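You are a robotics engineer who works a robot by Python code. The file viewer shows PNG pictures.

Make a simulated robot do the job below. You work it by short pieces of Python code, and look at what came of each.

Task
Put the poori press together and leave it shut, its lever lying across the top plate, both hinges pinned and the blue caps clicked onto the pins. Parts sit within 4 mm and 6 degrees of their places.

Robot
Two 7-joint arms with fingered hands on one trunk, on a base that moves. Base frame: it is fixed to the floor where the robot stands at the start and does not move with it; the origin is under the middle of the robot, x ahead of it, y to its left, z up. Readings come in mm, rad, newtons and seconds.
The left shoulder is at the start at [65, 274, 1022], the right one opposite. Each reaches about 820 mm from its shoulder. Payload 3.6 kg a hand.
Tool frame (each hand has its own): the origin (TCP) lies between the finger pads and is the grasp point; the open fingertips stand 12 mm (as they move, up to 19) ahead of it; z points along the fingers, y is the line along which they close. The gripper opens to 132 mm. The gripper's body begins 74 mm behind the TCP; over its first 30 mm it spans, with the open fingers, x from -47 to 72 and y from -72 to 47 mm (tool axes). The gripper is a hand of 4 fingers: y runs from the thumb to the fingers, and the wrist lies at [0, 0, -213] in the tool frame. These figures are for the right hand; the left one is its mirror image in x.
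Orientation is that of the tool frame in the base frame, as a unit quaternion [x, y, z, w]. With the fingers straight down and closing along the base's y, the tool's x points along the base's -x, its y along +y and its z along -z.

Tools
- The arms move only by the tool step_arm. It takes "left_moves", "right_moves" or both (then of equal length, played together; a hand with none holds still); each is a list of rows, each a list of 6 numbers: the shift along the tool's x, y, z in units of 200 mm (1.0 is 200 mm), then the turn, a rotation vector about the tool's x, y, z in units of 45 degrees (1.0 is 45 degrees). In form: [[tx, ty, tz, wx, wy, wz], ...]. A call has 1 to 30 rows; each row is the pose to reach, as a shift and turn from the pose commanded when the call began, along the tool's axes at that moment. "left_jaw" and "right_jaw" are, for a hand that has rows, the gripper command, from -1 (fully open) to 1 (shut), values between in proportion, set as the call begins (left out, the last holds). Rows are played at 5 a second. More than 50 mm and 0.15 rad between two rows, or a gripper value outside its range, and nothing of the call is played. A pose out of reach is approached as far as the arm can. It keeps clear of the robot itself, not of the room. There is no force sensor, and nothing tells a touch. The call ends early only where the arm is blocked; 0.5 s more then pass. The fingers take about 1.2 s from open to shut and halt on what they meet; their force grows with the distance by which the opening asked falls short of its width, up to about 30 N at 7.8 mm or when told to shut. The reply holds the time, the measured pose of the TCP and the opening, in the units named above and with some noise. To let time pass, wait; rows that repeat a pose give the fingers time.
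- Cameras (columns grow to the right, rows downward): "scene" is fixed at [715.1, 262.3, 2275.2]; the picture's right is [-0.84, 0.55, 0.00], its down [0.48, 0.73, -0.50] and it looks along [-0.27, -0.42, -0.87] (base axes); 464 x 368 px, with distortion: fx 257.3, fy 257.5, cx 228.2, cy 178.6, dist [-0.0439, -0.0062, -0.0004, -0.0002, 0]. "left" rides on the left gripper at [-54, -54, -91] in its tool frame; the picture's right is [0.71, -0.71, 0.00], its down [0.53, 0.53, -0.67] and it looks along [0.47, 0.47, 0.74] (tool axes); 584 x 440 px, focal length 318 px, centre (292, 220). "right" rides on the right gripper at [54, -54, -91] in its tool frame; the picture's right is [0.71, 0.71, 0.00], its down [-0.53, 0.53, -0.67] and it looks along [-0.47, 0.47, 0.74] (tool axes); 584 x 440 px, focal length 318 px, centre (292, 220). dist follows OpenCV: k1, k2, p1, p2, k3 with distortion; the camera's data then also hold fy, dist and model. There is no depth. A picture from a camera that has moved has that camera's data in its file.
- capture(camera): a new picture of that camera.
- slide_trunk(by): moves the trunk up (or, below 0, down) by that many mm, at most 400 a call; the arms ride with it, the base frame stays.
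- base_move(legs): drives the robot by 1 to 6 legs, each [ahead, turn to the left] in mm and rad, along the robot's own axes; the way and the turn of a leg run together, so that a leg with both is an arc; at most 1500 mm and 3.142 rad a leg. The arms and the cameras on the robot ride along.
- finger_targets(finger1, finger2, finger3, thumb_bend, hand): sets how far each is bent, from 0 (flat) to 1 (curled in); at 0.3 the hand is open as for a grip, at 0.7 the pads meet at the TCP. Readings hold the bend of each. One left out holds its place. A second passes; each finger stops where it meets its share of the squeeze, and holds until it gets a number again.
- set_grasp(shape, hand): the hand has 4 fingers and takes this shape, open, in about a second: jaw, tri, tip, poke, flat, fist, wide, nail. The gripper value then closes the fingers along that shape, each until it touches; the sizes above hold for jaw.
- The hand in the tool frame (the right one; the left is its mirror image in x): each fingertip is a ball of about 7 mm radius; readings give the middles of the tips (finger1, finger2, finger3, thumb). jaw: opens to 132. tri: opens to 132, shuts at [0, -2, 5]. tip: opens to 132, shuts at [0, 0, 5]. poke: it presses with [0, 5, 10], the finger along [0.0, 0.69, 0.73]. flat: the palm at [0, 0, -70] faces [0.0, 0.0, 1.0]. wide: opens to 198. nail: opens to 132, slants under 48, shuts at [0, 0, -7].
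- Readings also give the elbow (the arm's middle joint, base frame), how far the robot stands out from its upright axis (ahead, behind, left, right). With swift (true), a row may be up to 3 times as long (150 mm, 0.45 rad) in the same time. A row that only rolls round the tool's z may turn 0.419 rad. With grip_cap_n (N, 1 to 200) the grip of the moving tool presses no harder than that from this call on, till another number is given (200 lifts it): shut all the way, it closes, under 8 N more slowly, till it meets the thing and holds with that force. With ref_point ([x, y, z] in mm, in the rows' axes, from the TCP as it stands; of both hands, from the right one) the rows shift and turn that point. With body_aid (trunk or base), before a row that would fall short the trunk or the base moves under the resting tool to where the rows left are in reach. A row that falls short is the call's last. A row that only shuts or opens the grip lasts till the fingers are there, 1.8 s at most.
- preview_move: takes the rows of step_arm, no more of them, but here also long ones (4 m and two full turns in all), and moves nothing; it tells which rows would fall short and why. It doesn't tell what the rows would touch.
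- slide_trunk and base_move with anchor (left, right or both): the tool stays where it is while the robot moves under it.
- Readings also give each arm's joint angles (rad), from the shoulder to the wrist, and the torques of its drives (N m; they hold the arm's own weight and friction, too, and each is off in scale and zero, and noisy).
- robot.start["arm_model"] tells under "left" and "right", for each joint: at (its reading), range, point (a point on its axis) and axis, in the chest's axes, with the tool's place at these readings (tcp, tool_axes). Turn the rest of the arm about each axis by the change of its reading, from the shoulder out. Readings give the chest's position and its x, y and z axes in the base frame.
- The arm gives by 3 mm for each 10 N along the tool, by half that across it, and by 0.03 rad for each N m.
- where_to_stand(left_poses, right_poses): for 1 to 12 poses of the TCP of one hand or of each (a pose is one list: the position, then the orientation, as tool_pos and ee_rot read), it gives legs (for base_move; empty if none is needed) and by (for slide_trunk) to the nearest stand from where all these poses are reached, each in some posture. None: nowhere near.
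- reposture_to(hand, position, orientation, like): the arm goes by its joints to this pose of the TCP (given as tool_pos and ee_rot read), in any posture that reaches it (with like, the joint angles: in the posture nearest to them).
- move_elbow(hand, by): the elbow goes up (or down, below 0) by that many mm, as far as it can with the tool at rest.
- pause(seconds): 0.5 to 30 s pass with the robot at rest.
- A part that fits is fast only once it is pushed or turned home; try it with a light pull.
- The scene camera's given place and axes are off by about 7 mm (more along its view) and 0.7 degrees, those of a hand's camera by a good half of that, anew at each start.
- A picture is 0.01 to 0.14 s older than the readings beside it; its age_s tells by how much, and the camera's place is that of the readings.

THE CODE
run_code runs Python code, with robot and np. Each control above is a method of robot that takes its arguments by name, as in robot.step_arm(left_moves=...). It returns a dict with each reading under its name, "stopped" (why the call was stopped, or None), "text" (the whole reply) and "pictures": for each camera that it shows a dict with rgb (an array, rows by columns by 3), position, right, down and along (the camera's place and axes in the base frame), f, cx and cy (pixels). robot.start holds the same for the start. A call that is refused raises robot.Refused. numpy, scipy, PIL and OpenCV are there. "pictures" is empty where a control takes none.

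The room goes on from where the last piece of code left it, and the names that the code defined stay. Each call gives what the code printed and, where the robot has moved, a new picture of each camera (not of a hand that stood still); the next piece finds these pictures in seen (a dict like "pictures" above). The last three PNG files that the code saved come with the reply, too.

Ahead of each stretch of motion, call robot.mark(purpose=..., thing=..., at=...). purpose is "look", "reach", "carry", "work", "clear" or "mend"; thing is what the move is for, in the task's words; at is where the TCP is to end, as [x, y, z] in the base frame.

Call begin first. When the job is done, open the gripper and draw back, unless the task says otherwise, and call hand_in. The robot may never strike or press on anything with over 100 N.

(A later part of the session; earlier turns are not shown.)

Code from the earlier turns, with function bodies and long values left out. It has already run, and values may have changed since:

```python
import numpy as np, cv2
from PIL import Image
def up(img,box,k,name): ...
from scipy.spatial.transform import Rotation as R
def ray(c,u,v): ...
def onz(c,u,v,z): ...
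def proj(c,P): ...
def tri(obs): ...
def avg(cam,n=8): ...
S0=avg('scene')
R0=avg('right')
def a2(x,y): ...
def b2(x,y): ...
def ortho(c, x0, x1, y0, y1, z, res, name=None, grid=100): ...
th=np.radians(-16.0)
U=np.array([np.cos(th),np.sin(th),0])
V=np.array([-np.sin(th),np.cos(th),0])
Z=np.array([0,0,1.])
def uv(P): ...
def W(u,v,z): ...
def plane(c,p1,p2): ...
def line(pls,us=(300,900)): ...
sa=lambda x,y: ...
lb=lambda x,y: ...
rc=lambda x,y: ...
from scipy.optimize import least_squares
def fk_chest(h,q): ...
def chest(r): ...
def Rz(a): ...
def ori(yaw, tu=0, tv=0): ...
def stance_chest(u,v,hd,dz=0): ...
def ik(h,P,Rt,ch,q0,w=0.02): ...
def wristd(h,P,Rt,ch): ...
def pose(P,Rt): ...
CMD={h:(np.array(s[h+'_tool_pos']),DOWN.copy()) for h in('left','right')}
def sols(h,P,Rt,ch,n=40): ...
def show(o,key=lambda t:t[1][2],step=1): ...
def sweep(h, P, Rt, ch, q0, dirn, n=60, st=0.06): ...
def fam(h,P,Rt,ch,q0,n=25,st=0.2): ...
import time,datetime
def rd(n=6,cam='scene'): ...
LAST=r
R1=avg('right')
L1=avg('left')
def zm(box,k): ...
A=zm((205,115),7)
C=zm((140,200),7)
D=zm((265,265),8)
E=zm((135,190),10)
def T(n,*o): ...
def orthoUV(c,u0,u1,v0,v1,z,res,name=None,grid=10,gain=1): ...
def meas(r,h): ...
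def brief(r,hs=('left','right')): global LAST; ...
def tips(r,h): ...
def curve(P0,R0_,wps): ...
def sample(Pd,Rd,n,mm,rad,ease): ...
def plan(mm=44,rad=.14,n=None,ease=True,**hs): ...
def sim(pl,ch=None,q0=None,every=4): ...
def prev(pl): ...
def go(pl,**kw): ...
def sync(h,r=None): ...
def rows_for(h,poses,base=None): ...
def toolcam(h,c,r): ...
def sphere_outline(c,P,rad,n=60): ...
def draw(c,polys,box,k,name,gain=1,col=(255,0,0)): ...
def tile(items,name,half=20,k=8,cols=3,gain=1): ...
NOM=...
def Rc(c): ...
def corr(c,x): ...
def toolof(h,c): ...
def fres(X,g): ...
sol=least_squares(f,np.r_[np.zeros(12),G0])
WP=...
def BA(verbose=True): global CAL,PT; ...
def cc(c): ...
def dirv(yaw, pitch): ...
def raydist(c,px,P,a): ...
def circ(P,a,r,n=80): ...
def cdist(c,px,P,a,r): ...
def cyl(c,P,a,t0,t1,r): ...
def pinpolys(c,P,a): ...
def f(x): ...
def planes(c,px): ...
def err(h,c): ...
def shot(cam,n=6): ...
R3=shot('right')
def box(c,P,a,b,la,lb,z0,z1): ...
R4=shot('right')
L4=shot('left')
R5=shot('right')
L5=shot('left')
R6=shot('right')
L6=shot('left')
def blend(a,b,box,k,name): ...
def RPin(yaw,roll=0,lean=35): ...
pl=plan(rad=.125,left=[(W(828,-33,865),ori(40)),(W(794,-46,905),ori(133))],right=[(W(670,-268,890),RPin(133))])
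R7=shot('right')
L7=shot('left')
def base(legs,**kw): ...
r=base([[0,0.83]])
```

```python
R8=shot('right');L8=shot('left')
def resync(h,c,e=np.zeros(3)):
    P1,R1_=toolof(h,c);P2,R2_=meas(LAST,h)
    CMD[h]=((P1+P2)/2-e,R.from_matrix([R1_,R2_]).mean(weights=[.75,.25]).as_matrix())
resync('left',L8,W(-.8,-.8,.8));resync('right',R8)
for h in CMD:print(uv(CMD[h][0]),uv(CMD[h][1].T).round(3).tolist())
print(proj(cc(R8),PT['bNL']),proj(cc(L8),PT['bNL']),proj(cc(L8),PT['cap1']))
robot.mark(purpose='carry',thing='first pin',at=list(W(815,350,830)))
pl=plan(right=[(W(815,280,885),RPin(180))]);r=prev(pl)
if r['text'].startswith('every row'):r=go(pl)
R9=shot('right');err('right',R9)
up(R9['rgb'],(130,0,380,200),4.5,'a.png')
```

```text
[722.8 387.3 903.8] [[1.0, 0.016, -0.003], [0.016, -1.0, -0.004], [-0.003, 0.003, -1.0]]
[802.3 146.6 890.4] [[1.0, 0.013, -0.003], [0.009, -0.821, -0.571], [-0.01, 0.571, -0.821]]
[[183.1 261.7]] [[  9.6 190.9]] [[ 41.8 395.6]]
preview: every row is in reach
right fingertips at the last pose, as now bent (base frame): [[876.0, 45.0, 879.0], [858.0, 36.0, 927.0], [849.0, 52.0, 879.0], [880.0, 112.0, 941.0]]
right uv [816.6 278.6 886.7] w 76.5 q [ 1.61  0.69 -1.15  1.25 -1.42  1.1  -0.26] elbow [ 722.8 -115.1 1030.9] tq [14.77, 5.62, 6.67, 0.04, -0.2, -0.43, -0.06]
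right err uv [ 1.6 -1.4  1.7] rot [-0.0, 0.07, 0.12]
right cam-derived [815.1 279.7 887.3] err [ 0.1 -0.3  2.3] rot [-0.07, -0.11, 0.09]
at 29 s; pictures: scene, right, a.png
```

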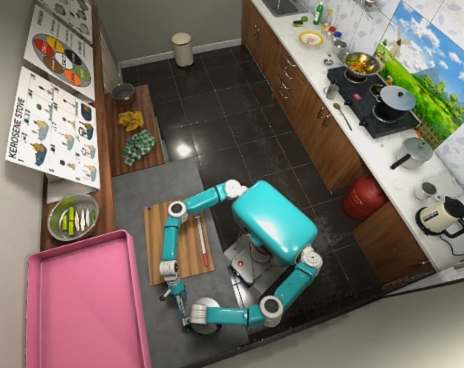

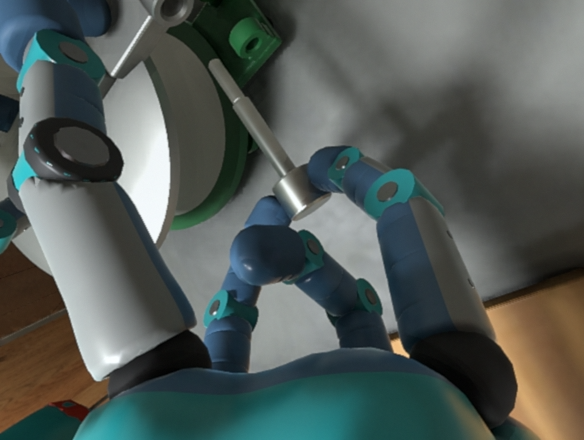

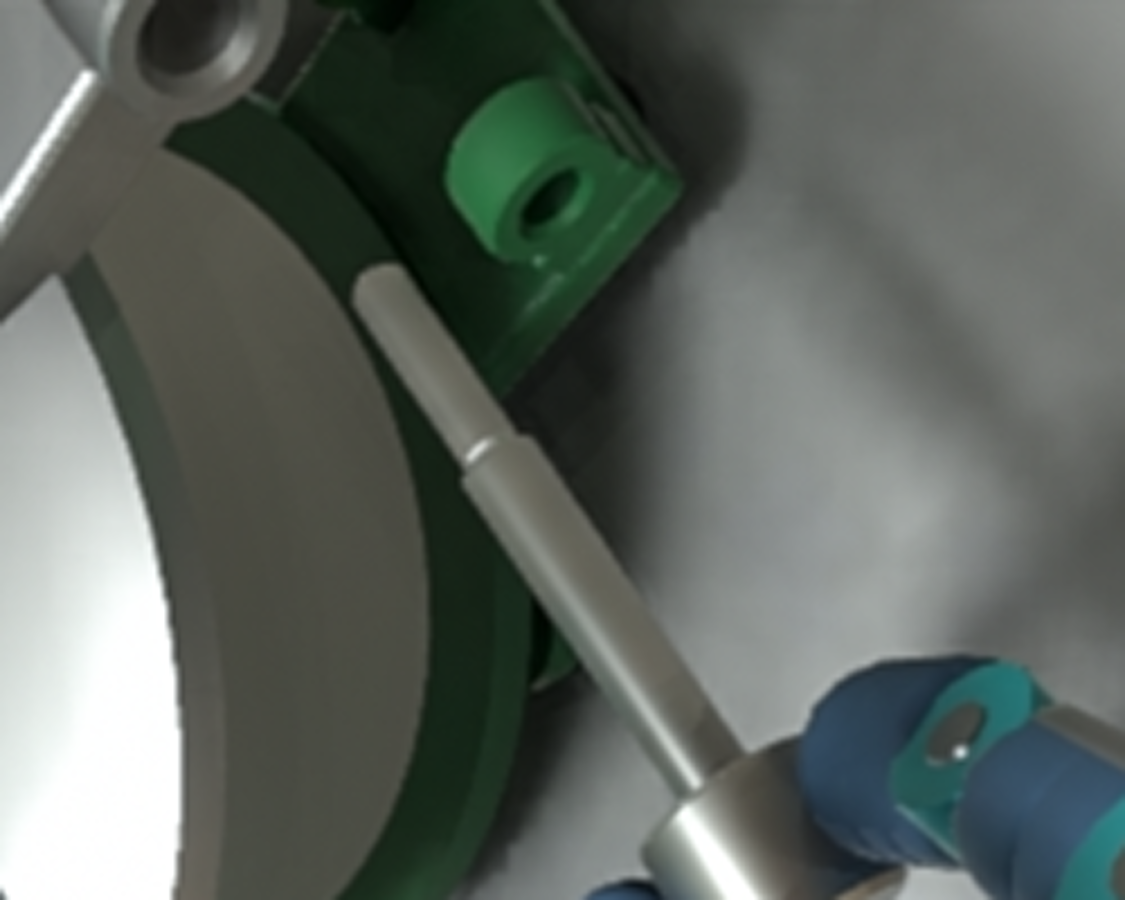

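```python
tile([(R8,(183,260)),(L8,(22,186),1.5),(L8,(298,348),1.5),(L8,(48,388),1.5),(R7,(274,0)),(R7,(260,46)),(R4,(258,324)),(R6,(282,303)),(R1,(212,246))],'a.png',half=14,k=12)
draw(R9,[],(130,0,300,110),7,'b.png',2.0)
draw(R8,[],(0,0,190,130),6,'c.png',1.6);
```

```text
at 29 s; pictures: a.png, b.png, c.png
```

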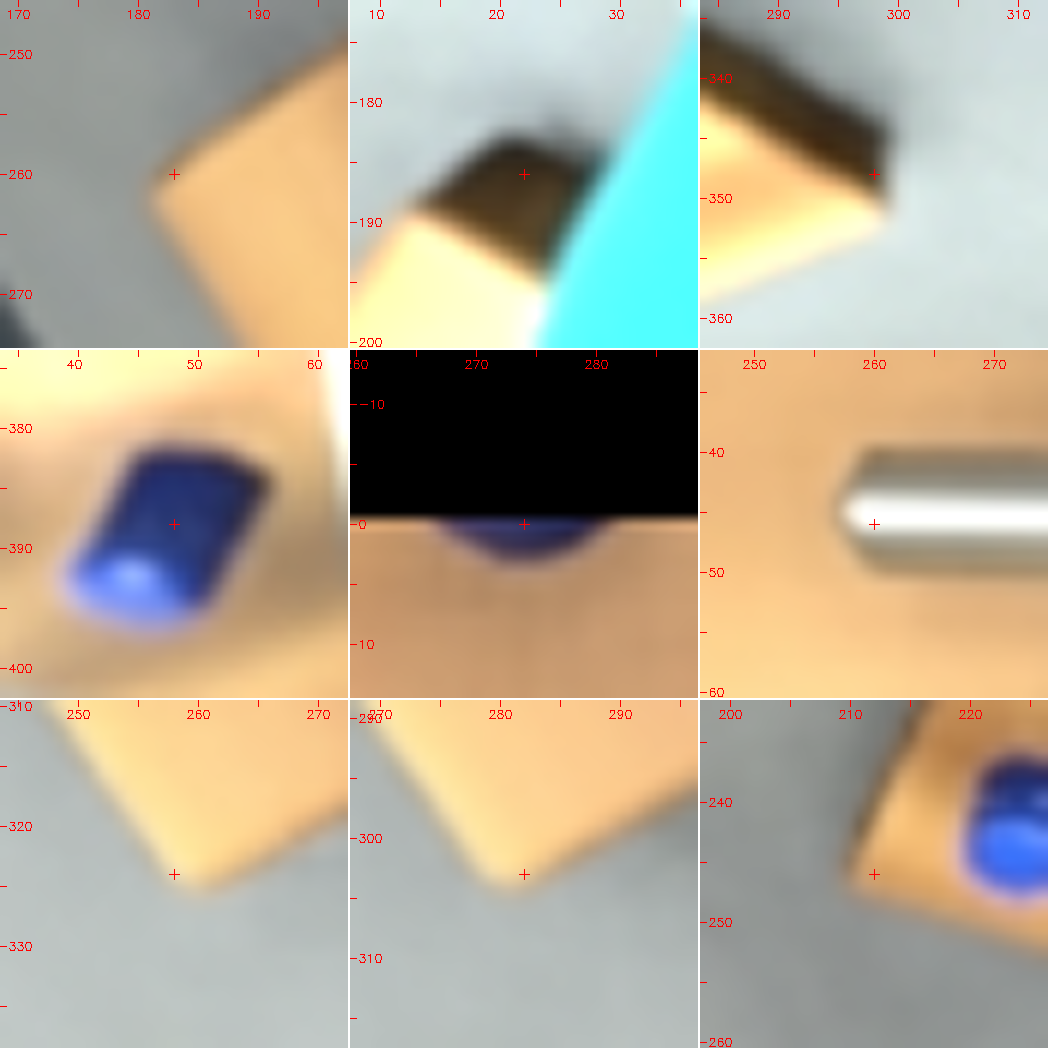

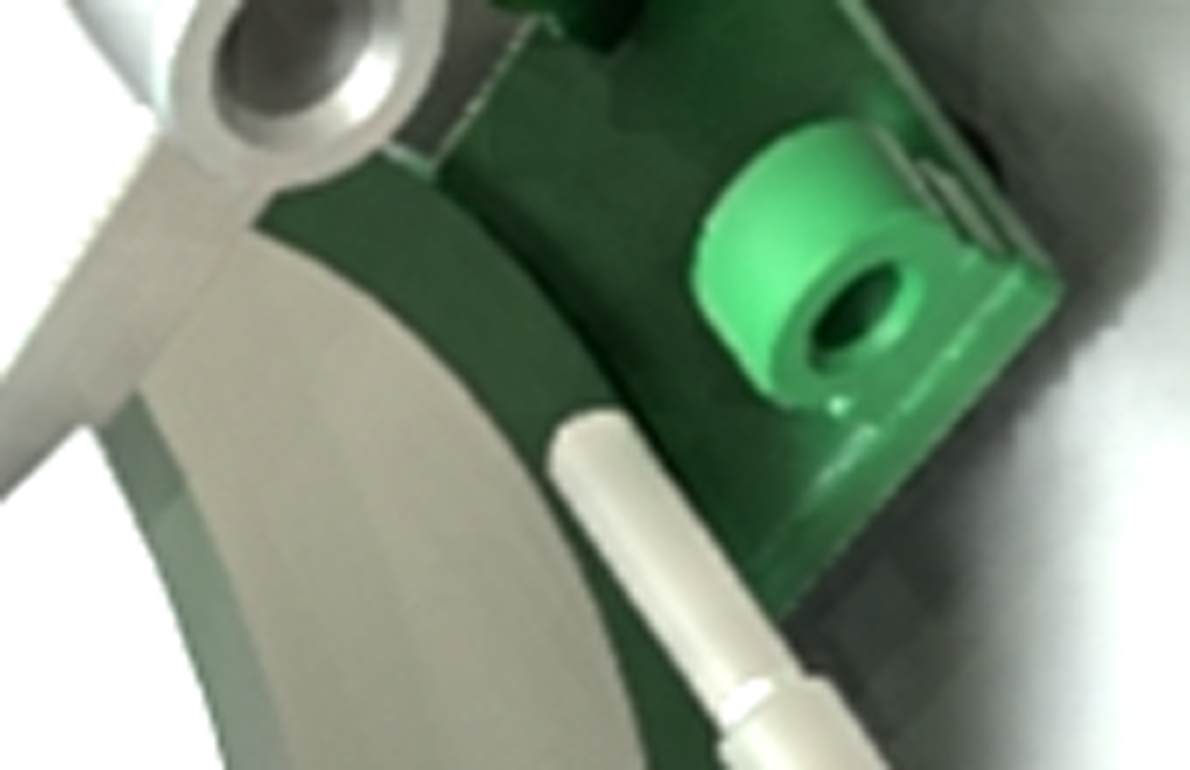

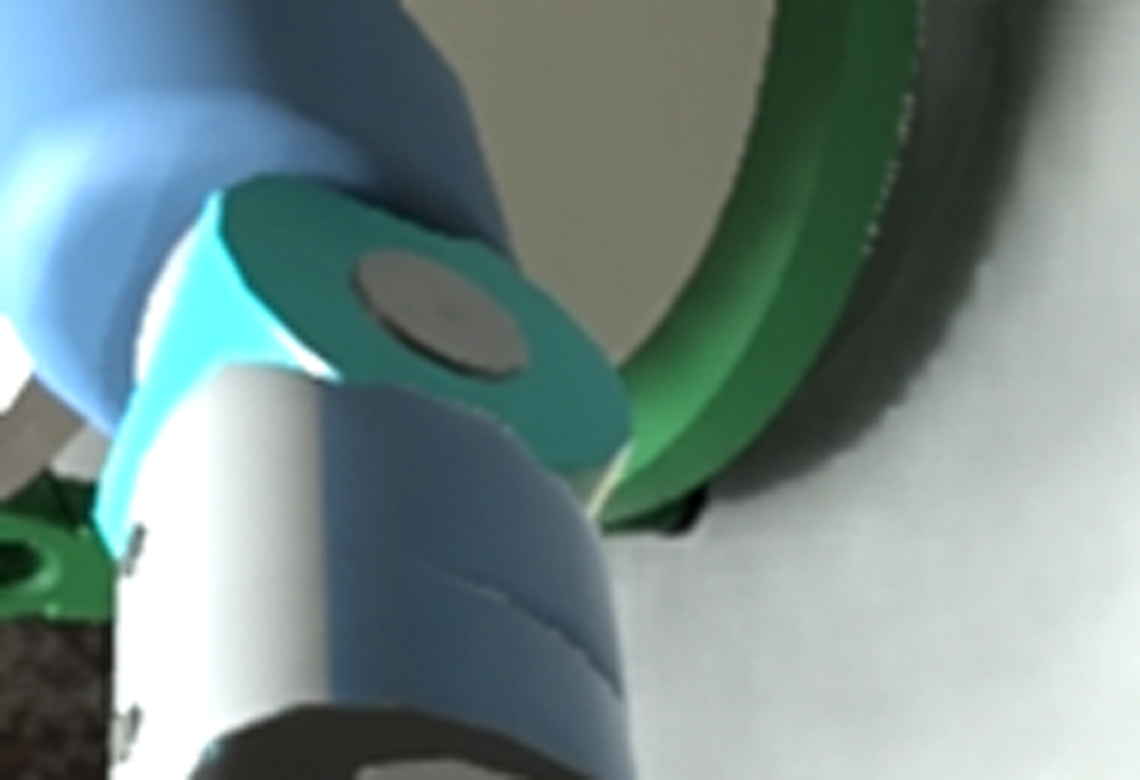

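```python
WP['bNL']+=[(R8,(180.7,262),.8),(L8,(12.7,189),1.)]
WP['bFL']=[(L8,(299.7,351.5),.8),(S0,E(157,962),.7)]
WP['bNR']+=[(R4,(259,326.5),.8),(R6,(280.3,305.2),.8)]
WP['cap1']+=[(L8,(44.5,393.8),.8)]
WP['tipB']=[(R7,(259.5,45),.8),(R1,A(743,563),.7)]
WP['chockA']+=[(R3,zm((195,30),6)(270,505),.8),(R4,zm((170,40),4)(244,385),.8)]
WP['tipA']+=[(R3,zm((195,30),6)(107,95),.8),(R4,zm((170,40),4)(122,78),.8)]
WP.pop('holeR',None)
PK=['cu','cv','psi','rw','zw','rg','zg','zb','Lf','hf','Ln','hn','wo','wi','rl','rc']
PX=np.array([712,400,0,68,807,80,806,797,104,818,104,845,28,16,10.5,6.])
def pframe(m):
    a=np.cos(np.radians(m['psi']))*U+np.sin(np.radians(m['psi']))*V;return W(m['cu'],m['cv'],0),a,np.cross(Z,a)
def pcurve(m,k):
    O,a,b=pframe(m)
    if k=='white':return O+Z*m['zw'],Z,m['rw']
    if k=='gtop':return O+Z*m['zg'],Z,m['rg']
    if k=='gbot':return O+Z*m['zb'],Z,m['rg']
    H=O+(a*m['Lf']+Z*m['hf'] if k[0]=='f' else -a*m['Ln']+Z*m['hn'])
    off={'Ro':-m['wo'],'Ri':-m['wi'],'Li':m['wi'],'Lo':m['wo']}[k[1:3]]
    return H+b*off,b,{'l':m['rl'],'c':m['rc'],'0':0}[k[3]]
def cres(c,pxs,P,n,r):
    # signed pixel distance of image points from a projected circle
    if r==0:return (proj(c,P)[0]-np.array(pxs[0]))
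    def g(q):
        d=(q[:,:1]-c['cx'])/c['f']*c['right']+(q[:,1:]-c['cy'])/c['f']*c['down']+c['along']
        X=c['position']+d*(((P-c['position'])@n)/(d@n))[:,None];return ((X-P)**2).sum(1)-r*r
    q=np.array(pxs,float);v=g(q);gx=(g(q+[.01,0])-v)/.01;gy=(g(q+[0,.01])-v)/.01
    return v/np.hypot(gx,gy)
F7=zm((130,0),7);F45=zm((130,0),4.5);G6=zm((0,0),6)
mp=lambda f_,l:[f_(*p) for p in l]
PO=[(R9,'white',mp(F7,[(265,232),(400,305),(500,420),(590,600),(645,760)])+mp(F45,[(430,600),(415,780),(350,890)])),
(R9,'gtop',mp(F7,[(440,185),(560,300),(620,400)])+mp(F45,[(492,640),(470,790)])),(R9,'gbot',mp(F45,[(531,640),(500,800)])),
(R9,'fRoc',mp(F7,[(805,355),(830,290),(885,252),(920,275),(905,335),(850,372)])),
(R9,'fRol',mp(F7,[(775,385),(800,305),(860,235),(915,212)])),(R9,'fRil',mp(F7,[(693,270),(720,200),(780,140),(835,120)])),
(R8,'white',mp(G6,[(775,20),(745,180),(690,290),(630,360)])),(R8,'gtop',mp(G6,[(845,50),(805,250),(720,400),(640,470)])),(R8,'gbot',mp(G6,[(920,30),(870,250),(770,425),(680,495)])),
(R8,'nRoc',mp(G6,[(58,572),(35,598),(30,535)])),
(L1,'white',mp(C,[(110,400),(200,318),(330,294),(500,335),(620,420),(660,505),(600,615),(480,652)])),(L1,'gtop',mp(C,[(90,355),(300,257),(520,300),(705,490),(480,678)])),
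(R0,'white',mp(D,[(240,335),(300,248),(480,197),(650,240),(712,320),(650,410),(460,460),(300,420)])),(R0,'gtop',mp(D,[(197,330),(470,168),(750,320),(460,482)])),
(R0,'nRo0',[D(806,286)]),(R0,'nLi0',[D(860,355)]),(R0,'fRo0',[D(112,432)]),(R0,'fLi0',[D(185,492)]),(L1,'nRo0',[C(808,640)]),(L1,'nLi0',[C(757,720)])]
GF=sol.x[12:].copy();DV={}
def BA(verbose=True):
    global CAL,PT,PX,PM,GF
    names=list(WP);P0=[tri([(cc(c),*p) for c,p,_ in WP[n]])[0] for n in names]
    views=[]
    for c in [o[0] for n in names for o in WP[n]]+[o[0] for o in PO]:
        if c['cam']!='scene' and not any(c is v for v in views):views.append(c)
    nv=len(views);npk=len(PK)
    def f(x,full=False):
        X={'right':x[:6],'left':x[6:12],'scene':x[12:18]};g=x[18:29];m=dict(zip(PK,x[29:29+npk]));y=x[29+npk:];dv=y[:6*nv].reshape(-1,6);Ps=y[6*nv:].reshape(-1,3)
        cs={id(v):corr(corr(v,X[v['cam']]),dv[i]) for i,v in enumerate(views)};cs[id(S0)]=corr(S0,X['scene'])
        w=[(proj(cs[id(c)],P)[0]-p)/sg for n,P in zip(names,Ps) for c,p,sg in WP[n]]
        e=[cres(cs[id(c)],px,*pcurve(m,k))/.7 for c,k,px in PO]
        if full:return w,Ps,dv,e,m
        return np.r_[np.ravel(w),np.concatenate(e),fres(X,g),x[:3]/3,x[3:6]/.4,x[6:9]/3,x[9:12]/.4,x[12:15]/6,x[15:18]/.6,(dv/[.6,.6,.6,.1,.1,.1]).ravel()]
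    so=least_squares(f,np.r_[CAL['right'],CAL['left'],CAL['scene'],GF,PX,np.zeros(6*nv),np.ravel(P0)],loss='soft_l1',f_scale=1.5,max_nfev=25)
    x=so.x;CAL={'right':x[:6],'left':x[6:12],'scene':x[12:18]};GF=x[18:29];PX=x[29:29+npk];w,Ps,dv,e,PM=f(x,True);PT=dict(zip(names,Ps))
    for v,d in zip(views,dv):v['dv']=d
    sd=np.sqrt(np.diag(np.linalg.pinv(so.jac.T@so.jac)))
    for i,k in enumerate(CAL):print(k,np.round(CAL[k],2).tolist(),np.round(sd[6*i:6*i+6],2).tolist())
    print({k:(round(float(v),1),round(float(q),1)) for k,v,q in zip(PK,PX,sd[29:])})
    if verbose:
        i=0
        for n in names:
            k=len(WP[n]);print(n,uv(PT[n]),np.round(w[i:i+k],1).tolist());i+=k
        for (c,k,_),ee in zip(PO,e):print(k,ee)
        print(np.round(dv,2))
def cc(c):
    o=corr(c,CAL[c['cam']]);return corr(o,c['dv']) if 'dv' in c else o
t=time.time();BA();print(time.time()-t)
```

```text
right [-2.8, 0.36, -7.23, -0.53, -0.16, 0.26] [0.31, 0.44, 1.05, 0.12, 0.11, 0.11]
left [-0.18, -2.71, -3.04, 0.23, -0.18, -0.38] [0.39, 0.47, 1.01, 0.14, 0.15, 0.11]
scene [-0.49, 0.51, -0.77, -0.18, -0.2, 0.06] [5.61, 5.68, 5.21, 0.22, 0.21, 0.4]
{'cu': (714.0, 0.8), 'cv': (399.4, 1.2), 'psi': (-0.3, 0.4), 'rw': (68.2, 0.4), 'zw': (812.4, 1.5), 'rg': (79.7, 0.5), 'zg': (812.1, 1.6), 'zb': (802.6, 1.6), 'Lf': (105.9, 0.7), 'hf': (823.8, 2.0), 'Ln': (104.9, 0.8), 'hn': (841.5, 1.6), 'wo': (25.9, 0.6), 'wi': (16.0, 0.7), 'rl': (9.3, 0.4), 'rc': (6.2, 0.3)}
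bNL [616.6 176.5 791.4] [[0.1, 0.9], [0.5, 0.2], [-0.1, 0.3], [1.1, -0.5], [-0.5, 0.1]]
bNR [ 588.6 -302.1  790.5] [[0.5, 0.0], [0.0, 0.1], [-0.2, -0.1], [0.5, 0.3]]
bFR [ 942.4 -322.3  792.5] [[-0.1, 0.0], [0.2, 0.2]]
r1 [644.6 147.5 804.3] [[0.1, 0.1], [0.0, -0.1]]
r2 [664.6 142.2 809.6] [[-0.1, -0.2], [-0.0, 0.1]]
r3 [638.3  79.2 805. ] [[0.0, 0.5], [0.5, -0.3], [-0.2, -0.2]]
r4 [659.4  75.1 806.4] [[-0.6, 0.4], [2.1, -0.4], [-1.2, -0.2]]
tipA [ 664.9 -192.9  801.8] [[-0.4, -0.2], [-0.0, 0.7], [-0.1, -0.6], [0.0, -0.1]]
chockA [ 654.6 -225.7  803.6] [[0.5, -0.0], [0.5, -0.6], [0.1, 0.8], [-0.3, -0.1]]
headA [ 661.3 -263.2  800.6] [[-0.1, -0.0], [-0.1, 0.0], [-0.2, 0.3]]
cap1 [ 778.4 -204.3  806.7] [[0.0, 0.1], [-0.3, -0.2], [-0.1, -0.1]]
cap2 [ 908.9 -299.9  808.7] [[0.1, -0.0], [-0.3, -0.3]]
headB [ 740.2 -268.   802.6] [[-0.3, 0.8], [0.4, -0.4], [-0.1, -0.0]]
leverkn [ 631.1 -153.1  801.4] [[-0.2, 0.2], [0.2, -0.1], [0.2, -0.1]]
platekn [737.3 -72.5 805.4] [[-0.3, -0.4], [-0.0, 0.6], [0.7, -0.3]]
ribendL [893.6   9.4 809.5] [[0.4, 0.1], [0.1, -0.1]]
ribstartL [775.5 -44.3 812.7] [[-0.4, -0.1], [-0.2, 0.2]]
bFL [973.9 156.1 789.5] [[-0.0, -0.0], [-0.0, 0.0]]
tipB [ 745.5 -196.2  801.3] [[0.0, 0.0], [0.0, 0.1]]
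white [-0.5  1.5  0.4 -1.9 -1.1 -0.7  2.5  1.1]
gtop [ 0.5  1.5 -0.2 -1.7 -0.7]
gbot [0.1 0.2]
fRoc [-0.6  0.1  0.4 -1.4  0.9  0.3]
fRol [-0.5 -1.8  0.4  1.1]
fRil [ 1.1  0.1 -0.1 -0.5]
white [-0.6  1.1  0.3 -0.7]
gtop [-1.2  1.4  0.8 -0.8]
gbot [-0.3  0.2  0.3 -0.6]
nRoc [-0.   1.1  1. ]
white [-0.3  0.5  1.1 -0.1 -0.5 -0.3  0.3  0.1]
gtop [-2.5  1.2  0.9 -0.2  0.3]
white [-0.3  0.   0.2 -0.9 -0.  -0.1 -0.  -0.6]
gtop [ 0.4  0.8 -0.4  0.6]
nRo0 [-0.2 -1.2]
nLi0 [-0.2  0.2]
fRo0 [-0. -1.]
fLi0 [-0.5 -0.3]
nRo0 [ 0.3 -1.4]
nLi0 [-0.3  0.6]
[[ 0.1  0.1  0.2 -0.  -0.   0. ]
 [ 1.  -0.  -0.2  0.   0.1  0. ]
 [ 0.2 -0.1 -0.   0.   0.  -0. ]
 [-0.3  0.  -0.2  0.  -0.1  0. ]
 [-0.   0.1  0.1 -0.  -0.  -0. ]
 [-0.6 -0.3 -0.1  0.  -0.   0. ]
 [ 0.4  0.2 -0.1 -0.   0.  -0. ]
 [-0.7 -0.1 -0.   0.  -0.1  0. ]
 [ 0.3  0.   0.1 -0.   0.   0. ]
 [-0.   0.1 -0.1  0.  -0.   0. ]
 [ 0.   0.   0.  -0.   0.   0. ]
 [ 0.1 -0.1  0.1  0.   0.  -0. ]]
16.449801921844482
at 29 s; pictures: none, as the robot has not moved
```

```python
L9=shot('left');err('left',L9)
draw(L9,[],(80,0,520,320),2.7,'a.png',1.7)
draw(L7,[],(80,0,520,320),2.7,'b.png',1.4)
draw(R9,[],(0,0,230,300),4,'c.png',1.2);
```

```text
left cam-derived [722.2 386.2 904.3] err [-0.6 -1.2  0.6] rot [-0.01, -0.0, -0.03]
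at 29 s; pictures: a.png, b.png, c.png
```

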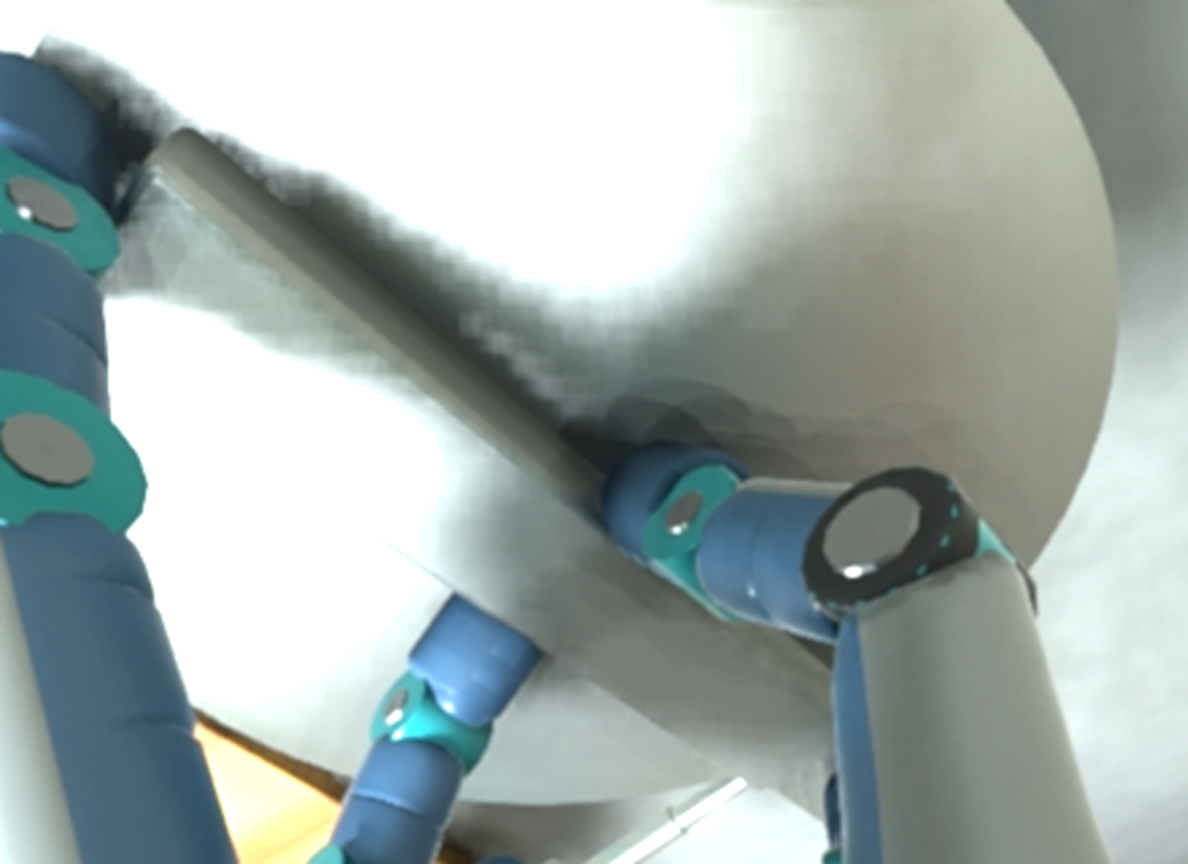

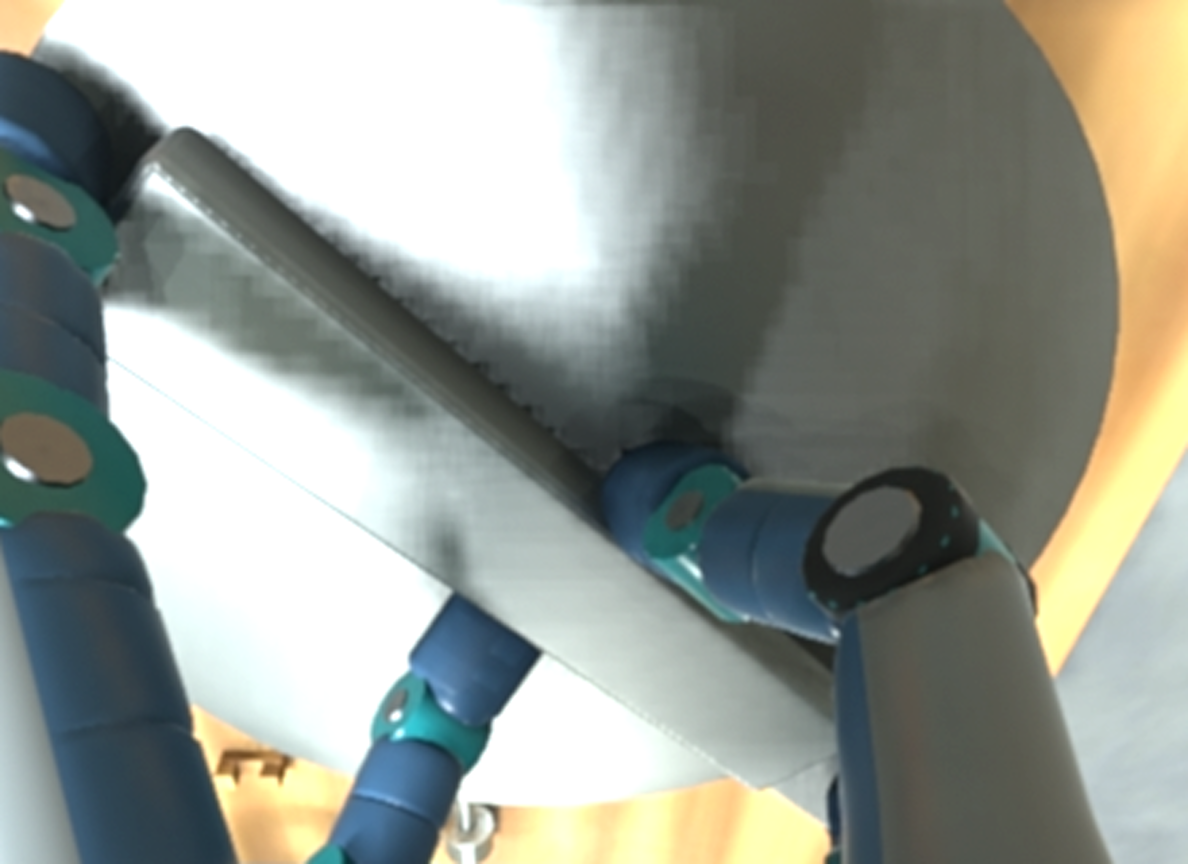

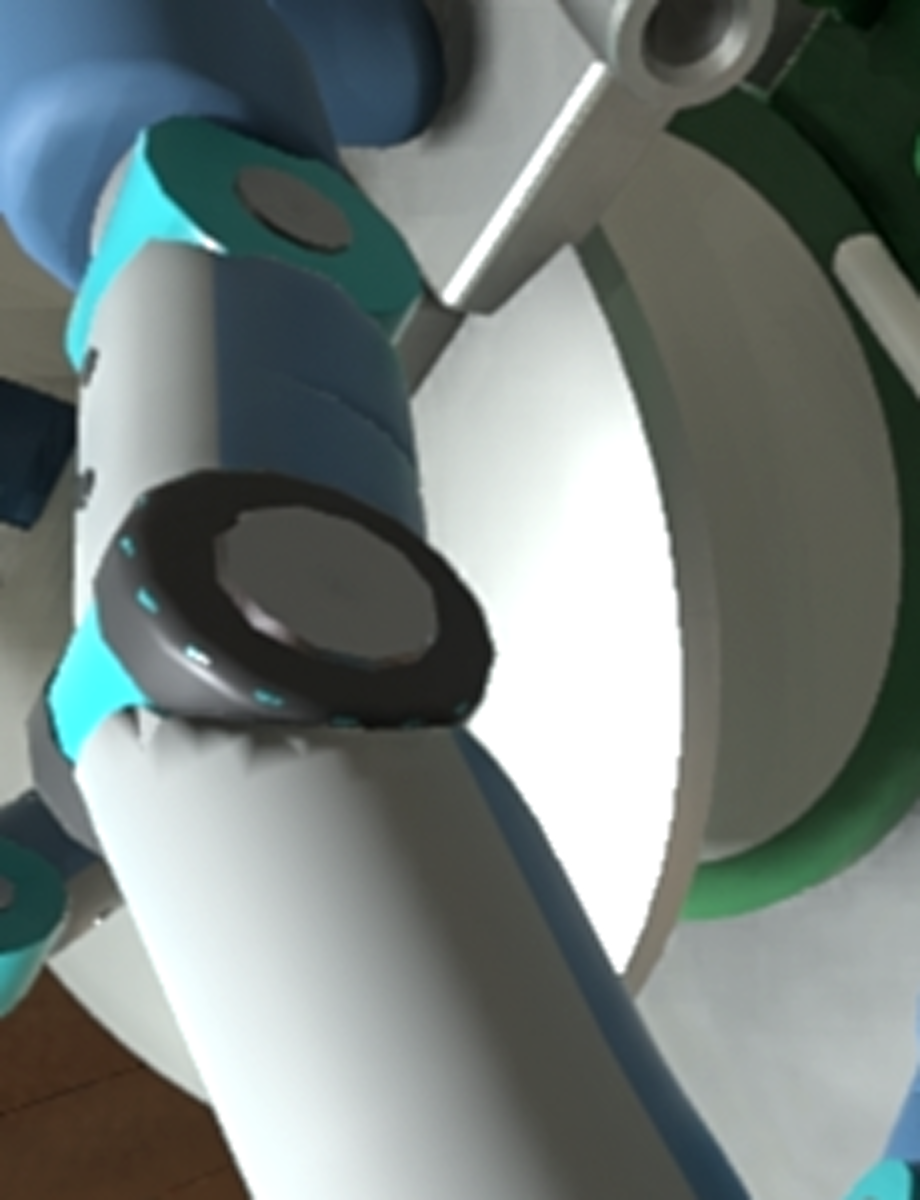

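```python
def lres(c,pxs,P,a):
    q=proj(c,[P,P+a*30]);n=np.array([-(q[1]-q[0])[1],(q[1]-q[0])[0]]);n/=np.linalg.norm(n);return (np.array(pxs)-q[0])@n
H27=zm((80,0),2.7);K4=zm((0,0),4)
Lrim=mp(H27,[(1005,2),(1080,125),(1118,290),(1095,440),(1035,565),(700,788),(600,802),(480,802),(330,778),(200,712),(45,38)])
LribA=mp(H27,[(110,360),(300,485),(450,590),(545,652),(700,752),(755,787)]);LribB=mp(H27,[(158,164),(353,331),(590,517),(830,720)])
Rtop=mp(K4,[(572,245),(630,380),(670,550),(683,720),(660,870),(622,970),(50,960),(130,1045),(210,1100)]);Rbot=mp(K4,[(600,225),(670,380),(710,560),(718,720),(690,890),(637,995)])
Rkc=mp(F7,[(215,85),(240,135),(300,150),(370,110),(408,30)]);Rko=mp(F7,[(175,85),(200,165),(290,190),(390,140),(445,30)])
def f(x):
    O=W(*x[:3]);M=R.from_rotvec(np.radians(x[3]*U+x[4]*V+x[5]*Z)).as_matrix();a,b,n=M@U,M@V,M@Z
    rp,tp,sk,zk,wk,rk,rck,wr,zr=x[6:15];cl=corr(cc(L9),x[15:21]);cr=cc(R9)
    K=O+a*sk+n*zk-b*wk
    return np.r_[cres(cl,Lrim,O+n*tp,n,rp),lres(cl,LribA,O+n*zr-b*wr,a),lres(cl,LribB,O+n*zr+b*wr,a),cres(cr,Rtop,O+n*tp,n,rp),cres(cr,Rbot,O,n,rp),cres(cr,Rkc,K,b,rck),cres(cr,Rko,K,b,rk),
      (sk-105.5)/1.5,(wk-15)/1,(rp-80)/1,(zk-11)/2,(wr-11)/.5,x[15:21]/[1,1,1,.15,.15,.15]]
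so=least_squares(f,np.r_[717,386,884,0,0,1,80,5,105,11,15,10,6,11,20,np.zeros(6)],loss='soft_l1')
print(np.round(so.x,2).tolist(),np.round(np.sqrt(np.diag(np.linalg.inv(so.jac.T@so.jac))),2).tolist(),so.fun,sep='\n')
x=so.x;PLO=W(*x[:3]);PLM=R.from_rotvec(np.radians(x[3]*U+x[4]*V+x[5]*Z)).as_matrix();PL=dict(zip('rp tp sk zk wk rk rck wr zr'.split(),x[6:15]))
print('knuckle',uv(PLO+PLM@U*PL['sk']+PLM@Z*PL['zk']))
```

```text
[716.18, 384.5, 885.34, -0.12, 3.35, -0.38, 79.12, 6.38, 105.7, 11.24, 14.89, 8.27, 5.73, 10.92, 20.66, -1.22, 0.18, -0.41, -0.01, -0.02, 0.01]
[0.74, 0.56, 0.77, 0.4, 0.29, 0.36, 0.43, 0.47, 0.7, 1.35, 0.91, 0.28, 0.27, 0.22, 0.97, 0.65, 0.89, 0.91, 0.15, 0.15, 0.15]
[ 0.7 -0.2 -0.1 -0.6  0.3  0.6 -0.6 -0.7  1.7 -0.1 -0.3  0.3 -0.4  1.   0.5 -0.7 -1.3 -1.1  1.3 -0.6  1.6 -0.3 -0.  -0.3  0.5  0.2 -0.1  0.   0.3 -0.2 -0.1
  0.1 -0.4 -0.1  0.7 -0.   0.2 -0.1 -0.1 -0.4  0.3 -0.4  0.4  0.1 -0.  -0.1  0.1 -0.1 -0.9  0.1 -0.2 -1.2  0.2 -0.4 -0.  -0.1  0. ]
knuckle [822.4 383.8 890.4]
at 29 s; pictures: none, as the robot has not moved
```

```python
def f2(x):
    O=W(*x[:3]);M=R.from_rotvec(np.radians(x[3]*U+x[4]*V)).as_matrix();n=M@Z
    rp,tp=x[5:7];cl=corr(cc(L9),x[7:13]);cr=cc(R9)
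    return np.r_[cres(cl,Lrim,O+n*tp,n,rp),cres(cr,Rtop,O+n*tp,n,rp),cres(cr,Rbot,O,n,rp),(rp-80)/1,x[7:13]/[1,1,1,.15,.15,.15]]
so=least_squares(f2,np.r_[717,386,884,0,0,80,5,np.zeros(6)],loss='soft_l1')
print(np.round(so.x,2).tolist(),np.round(np.sqrt(np.diag(np.linalg.inv(so.jac.T@so.jac))),2).tolist(),so.fun,sep='\n')
i1=draw(L5,[np.array([p]) for p in Lrim+LribA+LribB],(80,0,520,320),2.6,'a.png',1.6)
print(np.abs(L5['rgb'].astype(int)-L4['rgb']).mean())
```

```text
[716.12, 384.47, 885.26, -0.17, 3.32, 79.14, 6.39, -1.27, 0.17, -0.43, -0.0, -0.03, 0.0]
[0.81, 0.57, 0.83, 0.41, 0.33, 0.46, 0.47, 0.69, 0.95, 0.97, 0.15, 0.15, 0.15]
[ 0.6 -0.2 -0.1 -0.6  0.4  0.5 -0.6 -0.7  1.7 -0.1 -0.3 -0.3 -0.  -0.3  0.6  0.2 -0.2  0.1  0.3 -0.2 -0.   0.1 -0.4 -0.1  0.7 -0.1 -0.9 -1.3  0.2 -0.4 -0.
 -0.2  0. ]
18.85933089456206
at 29 s; pictures: a.png
```

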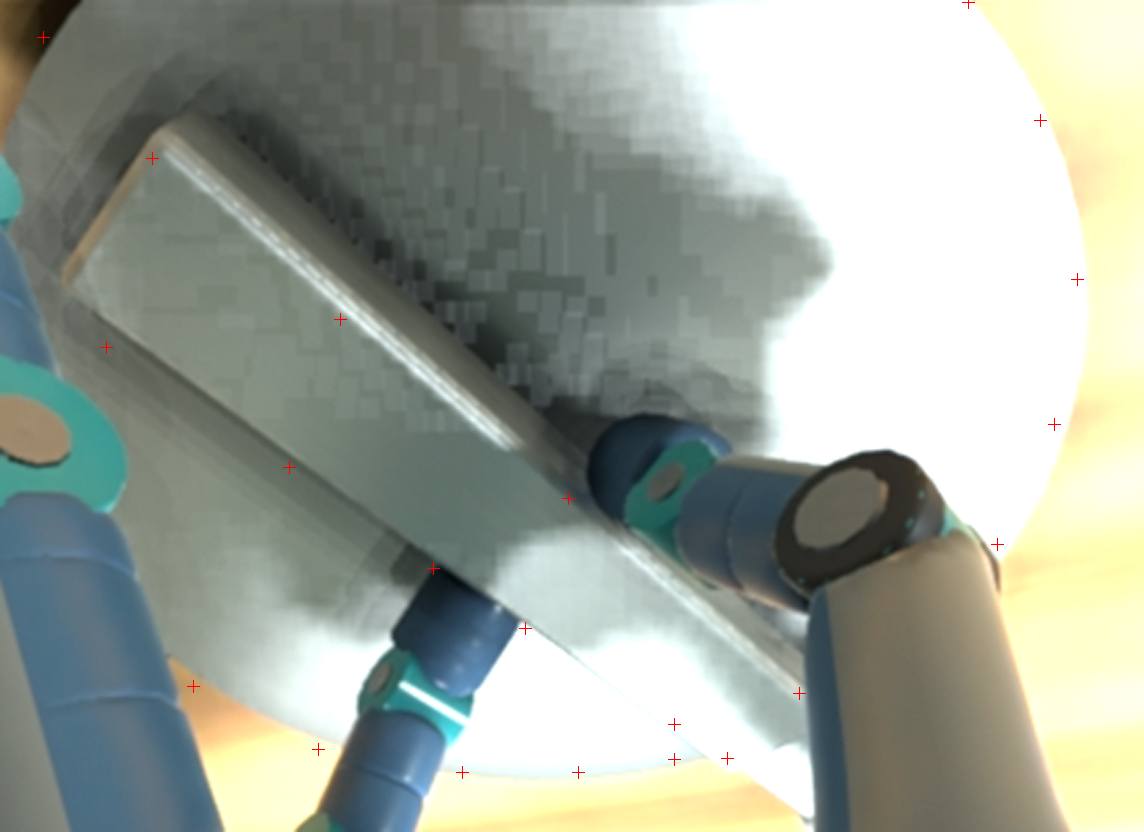

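```python
def camat(h,P,Rt):
    n=corr(NOM[h],CAL[h]);o=dict(n);o.update(position=P+Rt@n['position'],right=Rt@n['right'],down=Rt@n['down'],along=Rt@n['along']);return o
O,a_,b_=pframe(PM);HF=O+a_*PM['Lf']+Z*PM['hf'];HN=O-a_*PM['Ln']+Z*PM['hn']
for p in [(815,280,885),(817,295,880),(819,295,865),(819,296,829)]:
    c=camat('right',W(*p),RPin(180));print(p,proj(c,[HF-b_*26,HF-b_*16,HF-b_*15+Z*23,HF+b_*16]).tolist().__repr__()[:0],proj(c,[HF-b_*26,HF-b_*16,HF-b_*15+Z*23,HF+b_*16]).round().tolist())
Mt=Rz(PM['psi']);Dm=Mt@PLM.T
def plate_cmd(dz):return (O+Z*(PM['zw']+dz)+Dm@(CMD0[0]-PLO),Dm@CMD0[1])
CMD0=CMD['left']
robot.mark(purpose='carry',thing='top plate',at=list(plate_cmd(0)[0]))
pl=plan(n=5,left=[plate_cmd(24)],right=[(W(817,296,882),RPin(180))]);r=prev(pl)
if r['text'].startswith('every row'):r=go(pl);tips(r,'left')
R10=shot('right');L10=shot('left');err('left',L10);err('right',R10)
def presspolys(c):
    ps=[proj(c,circ(*pcurve(PM,k),200)) for k in('white','gtop','fRoc','fRol','fRil','fLil','fLic','fLol')];return ps
draw(cc(R10),[],(170,0,320,110),7,'a.png',1.8);draw(cc(R10),presspolys(cc(R10)),(170,0,320,110),7,'b.png',1.8)
draw(cc(L10),presspolys(cc(L10)),(290,260,420,380),8,'c.png',1.8);
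```

```text
(815, 280, 885)  [[252.0, 44.0], [242.0, 30.0], [216.0, 16.0], [209.0, -15.0]]
(817, 295, 880)  [[260.0, 66.0], [250.0, 52.0], [224.0, 41.0], [217.0, 6.0]]
(819, 295, 865)  [[244.0, 64.0], [232.0, 49.0], [202.0, 36.0], [197.0, -0.0]]
(819, 296, 829)  [[198.0, 51.0], [184.0, 32.0], [137.0, 13.0], [141.0, -29.0]]
preview: every row is in reach
left fingertips at the last pose, as now bent (base frame): [[726.0, 209.0, 849.0], [797.0, 172.0, 853.0], [875.0, 169.0, 857.0], [805.0, 202.0, 853.0]]
right fingertips at the last pose, as now bent (base frame): [[882.0, 59.0, 876.0], [865.0, 51.0, 924.0], [855.0, 67.0, 876.0], [886.0, 127.0, 938.0]]
left uv [717.7 403.5 855.4] w 20.8 q [ 1.9   0.6  -1.62  1.12 -1.23  1.4   2.  ] elbow [ 429.1  489.3 1095.9] tq [19.46, 4.03, 6.73, -3.2, -0.08, -0.21, -0.35]
right uv [817.5 296.1 882.8] w 76.5 q [ 1.62  0.64 -1.16  1.19 -1.43  1.09 -0.28] elbow [ 717.4  -96.3 1027.2] tq [15.26, 5.22, 6.02, 0.06, -0.19, -0.27, -0.09]
left err uv [-1.9  1.3  0.2] rot [0.04, 0.08, -0.19]
right err uv [0.5 0.1 0.8] rot [0.01, -0.04, 0.08]
left [0.25, 0.65, 0.27, 0.65] [[-77.5, -0.1, 3.4], [-0.2, 16.9, 4.1], [76.0, 0.0, 4.3], [0.2, -14.7, 4.6]]
left cam-derived [718.1 404.1 854.3] err [-1.5  1.9 -0.9] rot [0.17, 0.13, -0.14]
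right cam-derived [816.9 295.7 881. ] err [-0.1 -0.3 -1. ] rot [0.05, -0.09, 0.1]
at 31 s; pictures: scene, right, left, a.png, b.png, c.png
```

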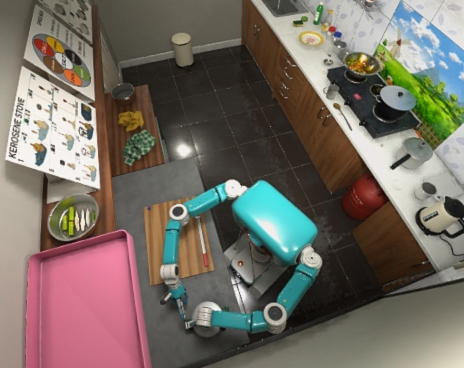

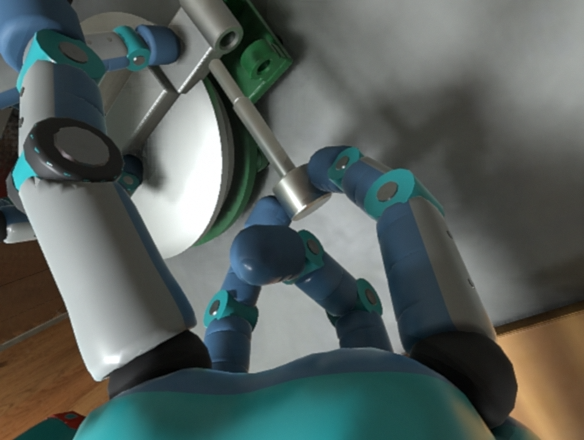

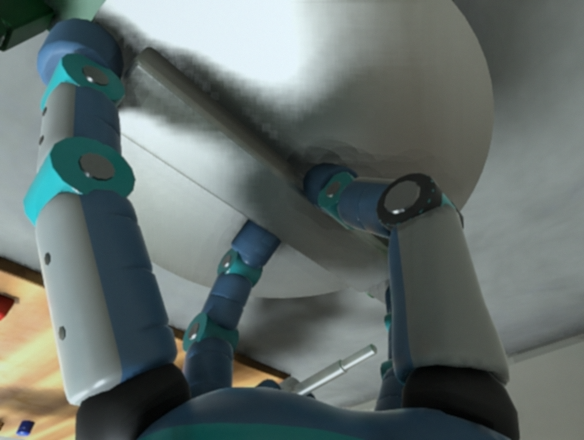

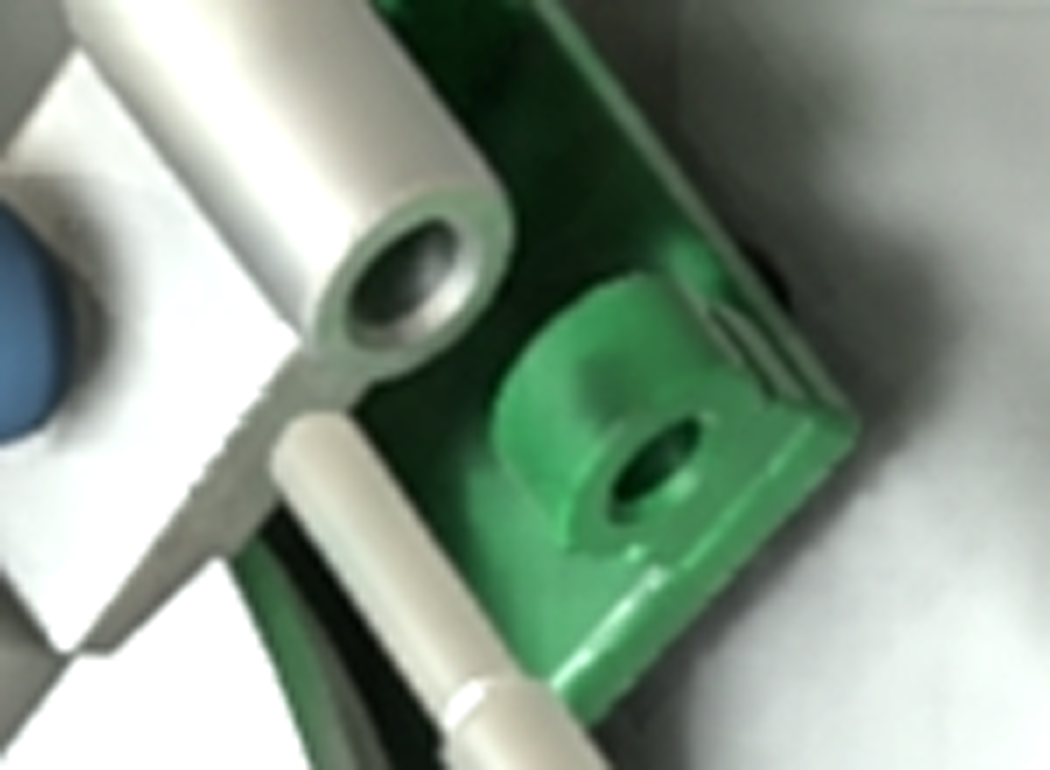

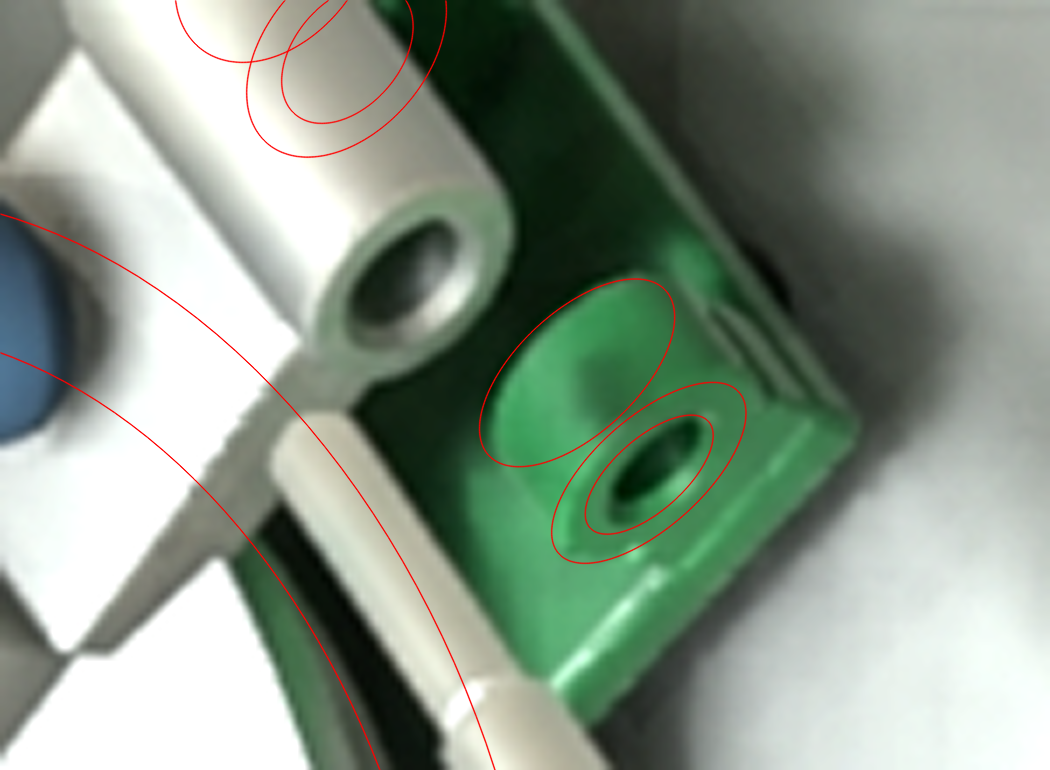

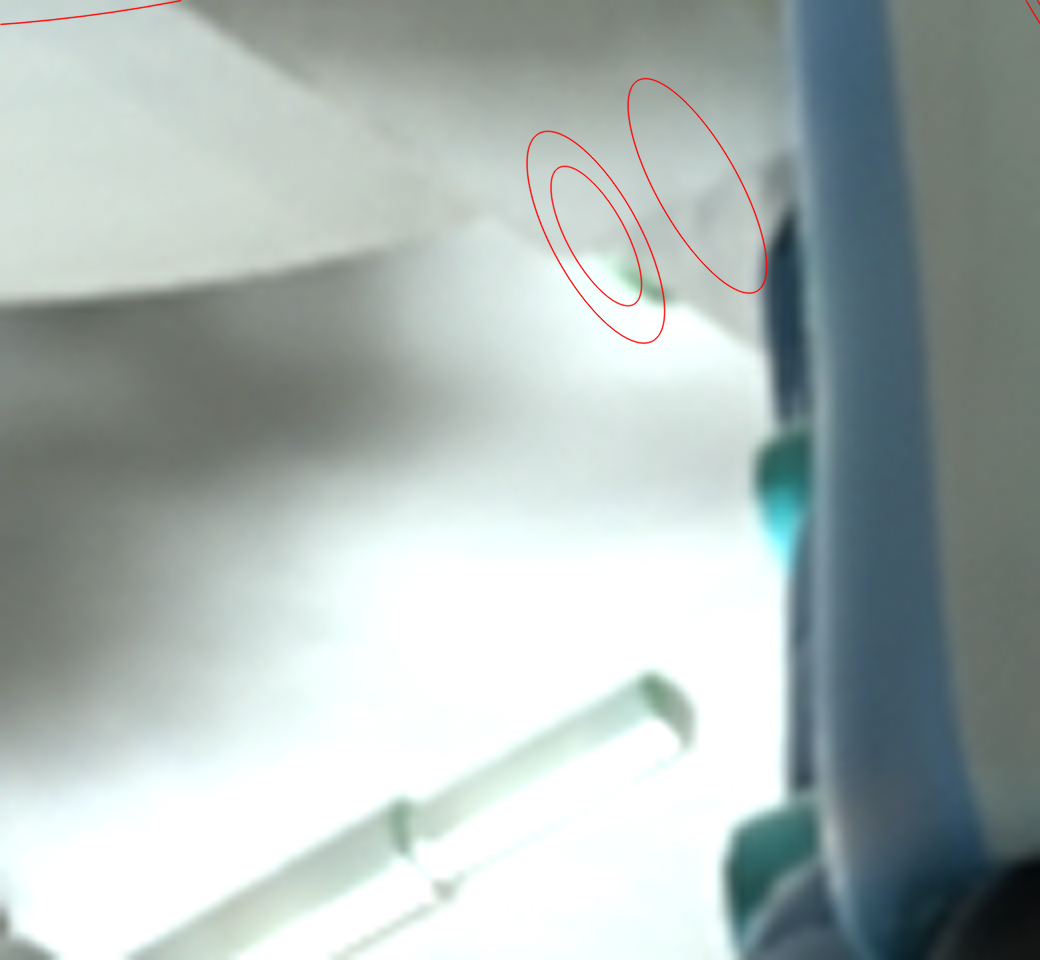

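```python
def nearpolys(c):return [proj(c,circ(*pcurve(PM,k),200)) for k in('nRol','nRil','nLil','nLol','nLic','gtop')]
i1=draw(cc(L10),[],(0,0,120,70),9,None,2.5);i2=draw(cc(L10),nearpolys(cc(L10)),(0,0,120,70),9,None,2.5)
Image.fromarray(np.vstack([i1,i2])).save('a.png')
draw(cc(R10),[],(90,60,280,270),5,'b.png',1.5)
draw(L10,[np.array([p]) for p in Lrim+LribA+LribB],(80,0,520,320),2.6,'c.png',1.6);
```

```text
at 31 s; pictures: a.png, b.png, c.png
```

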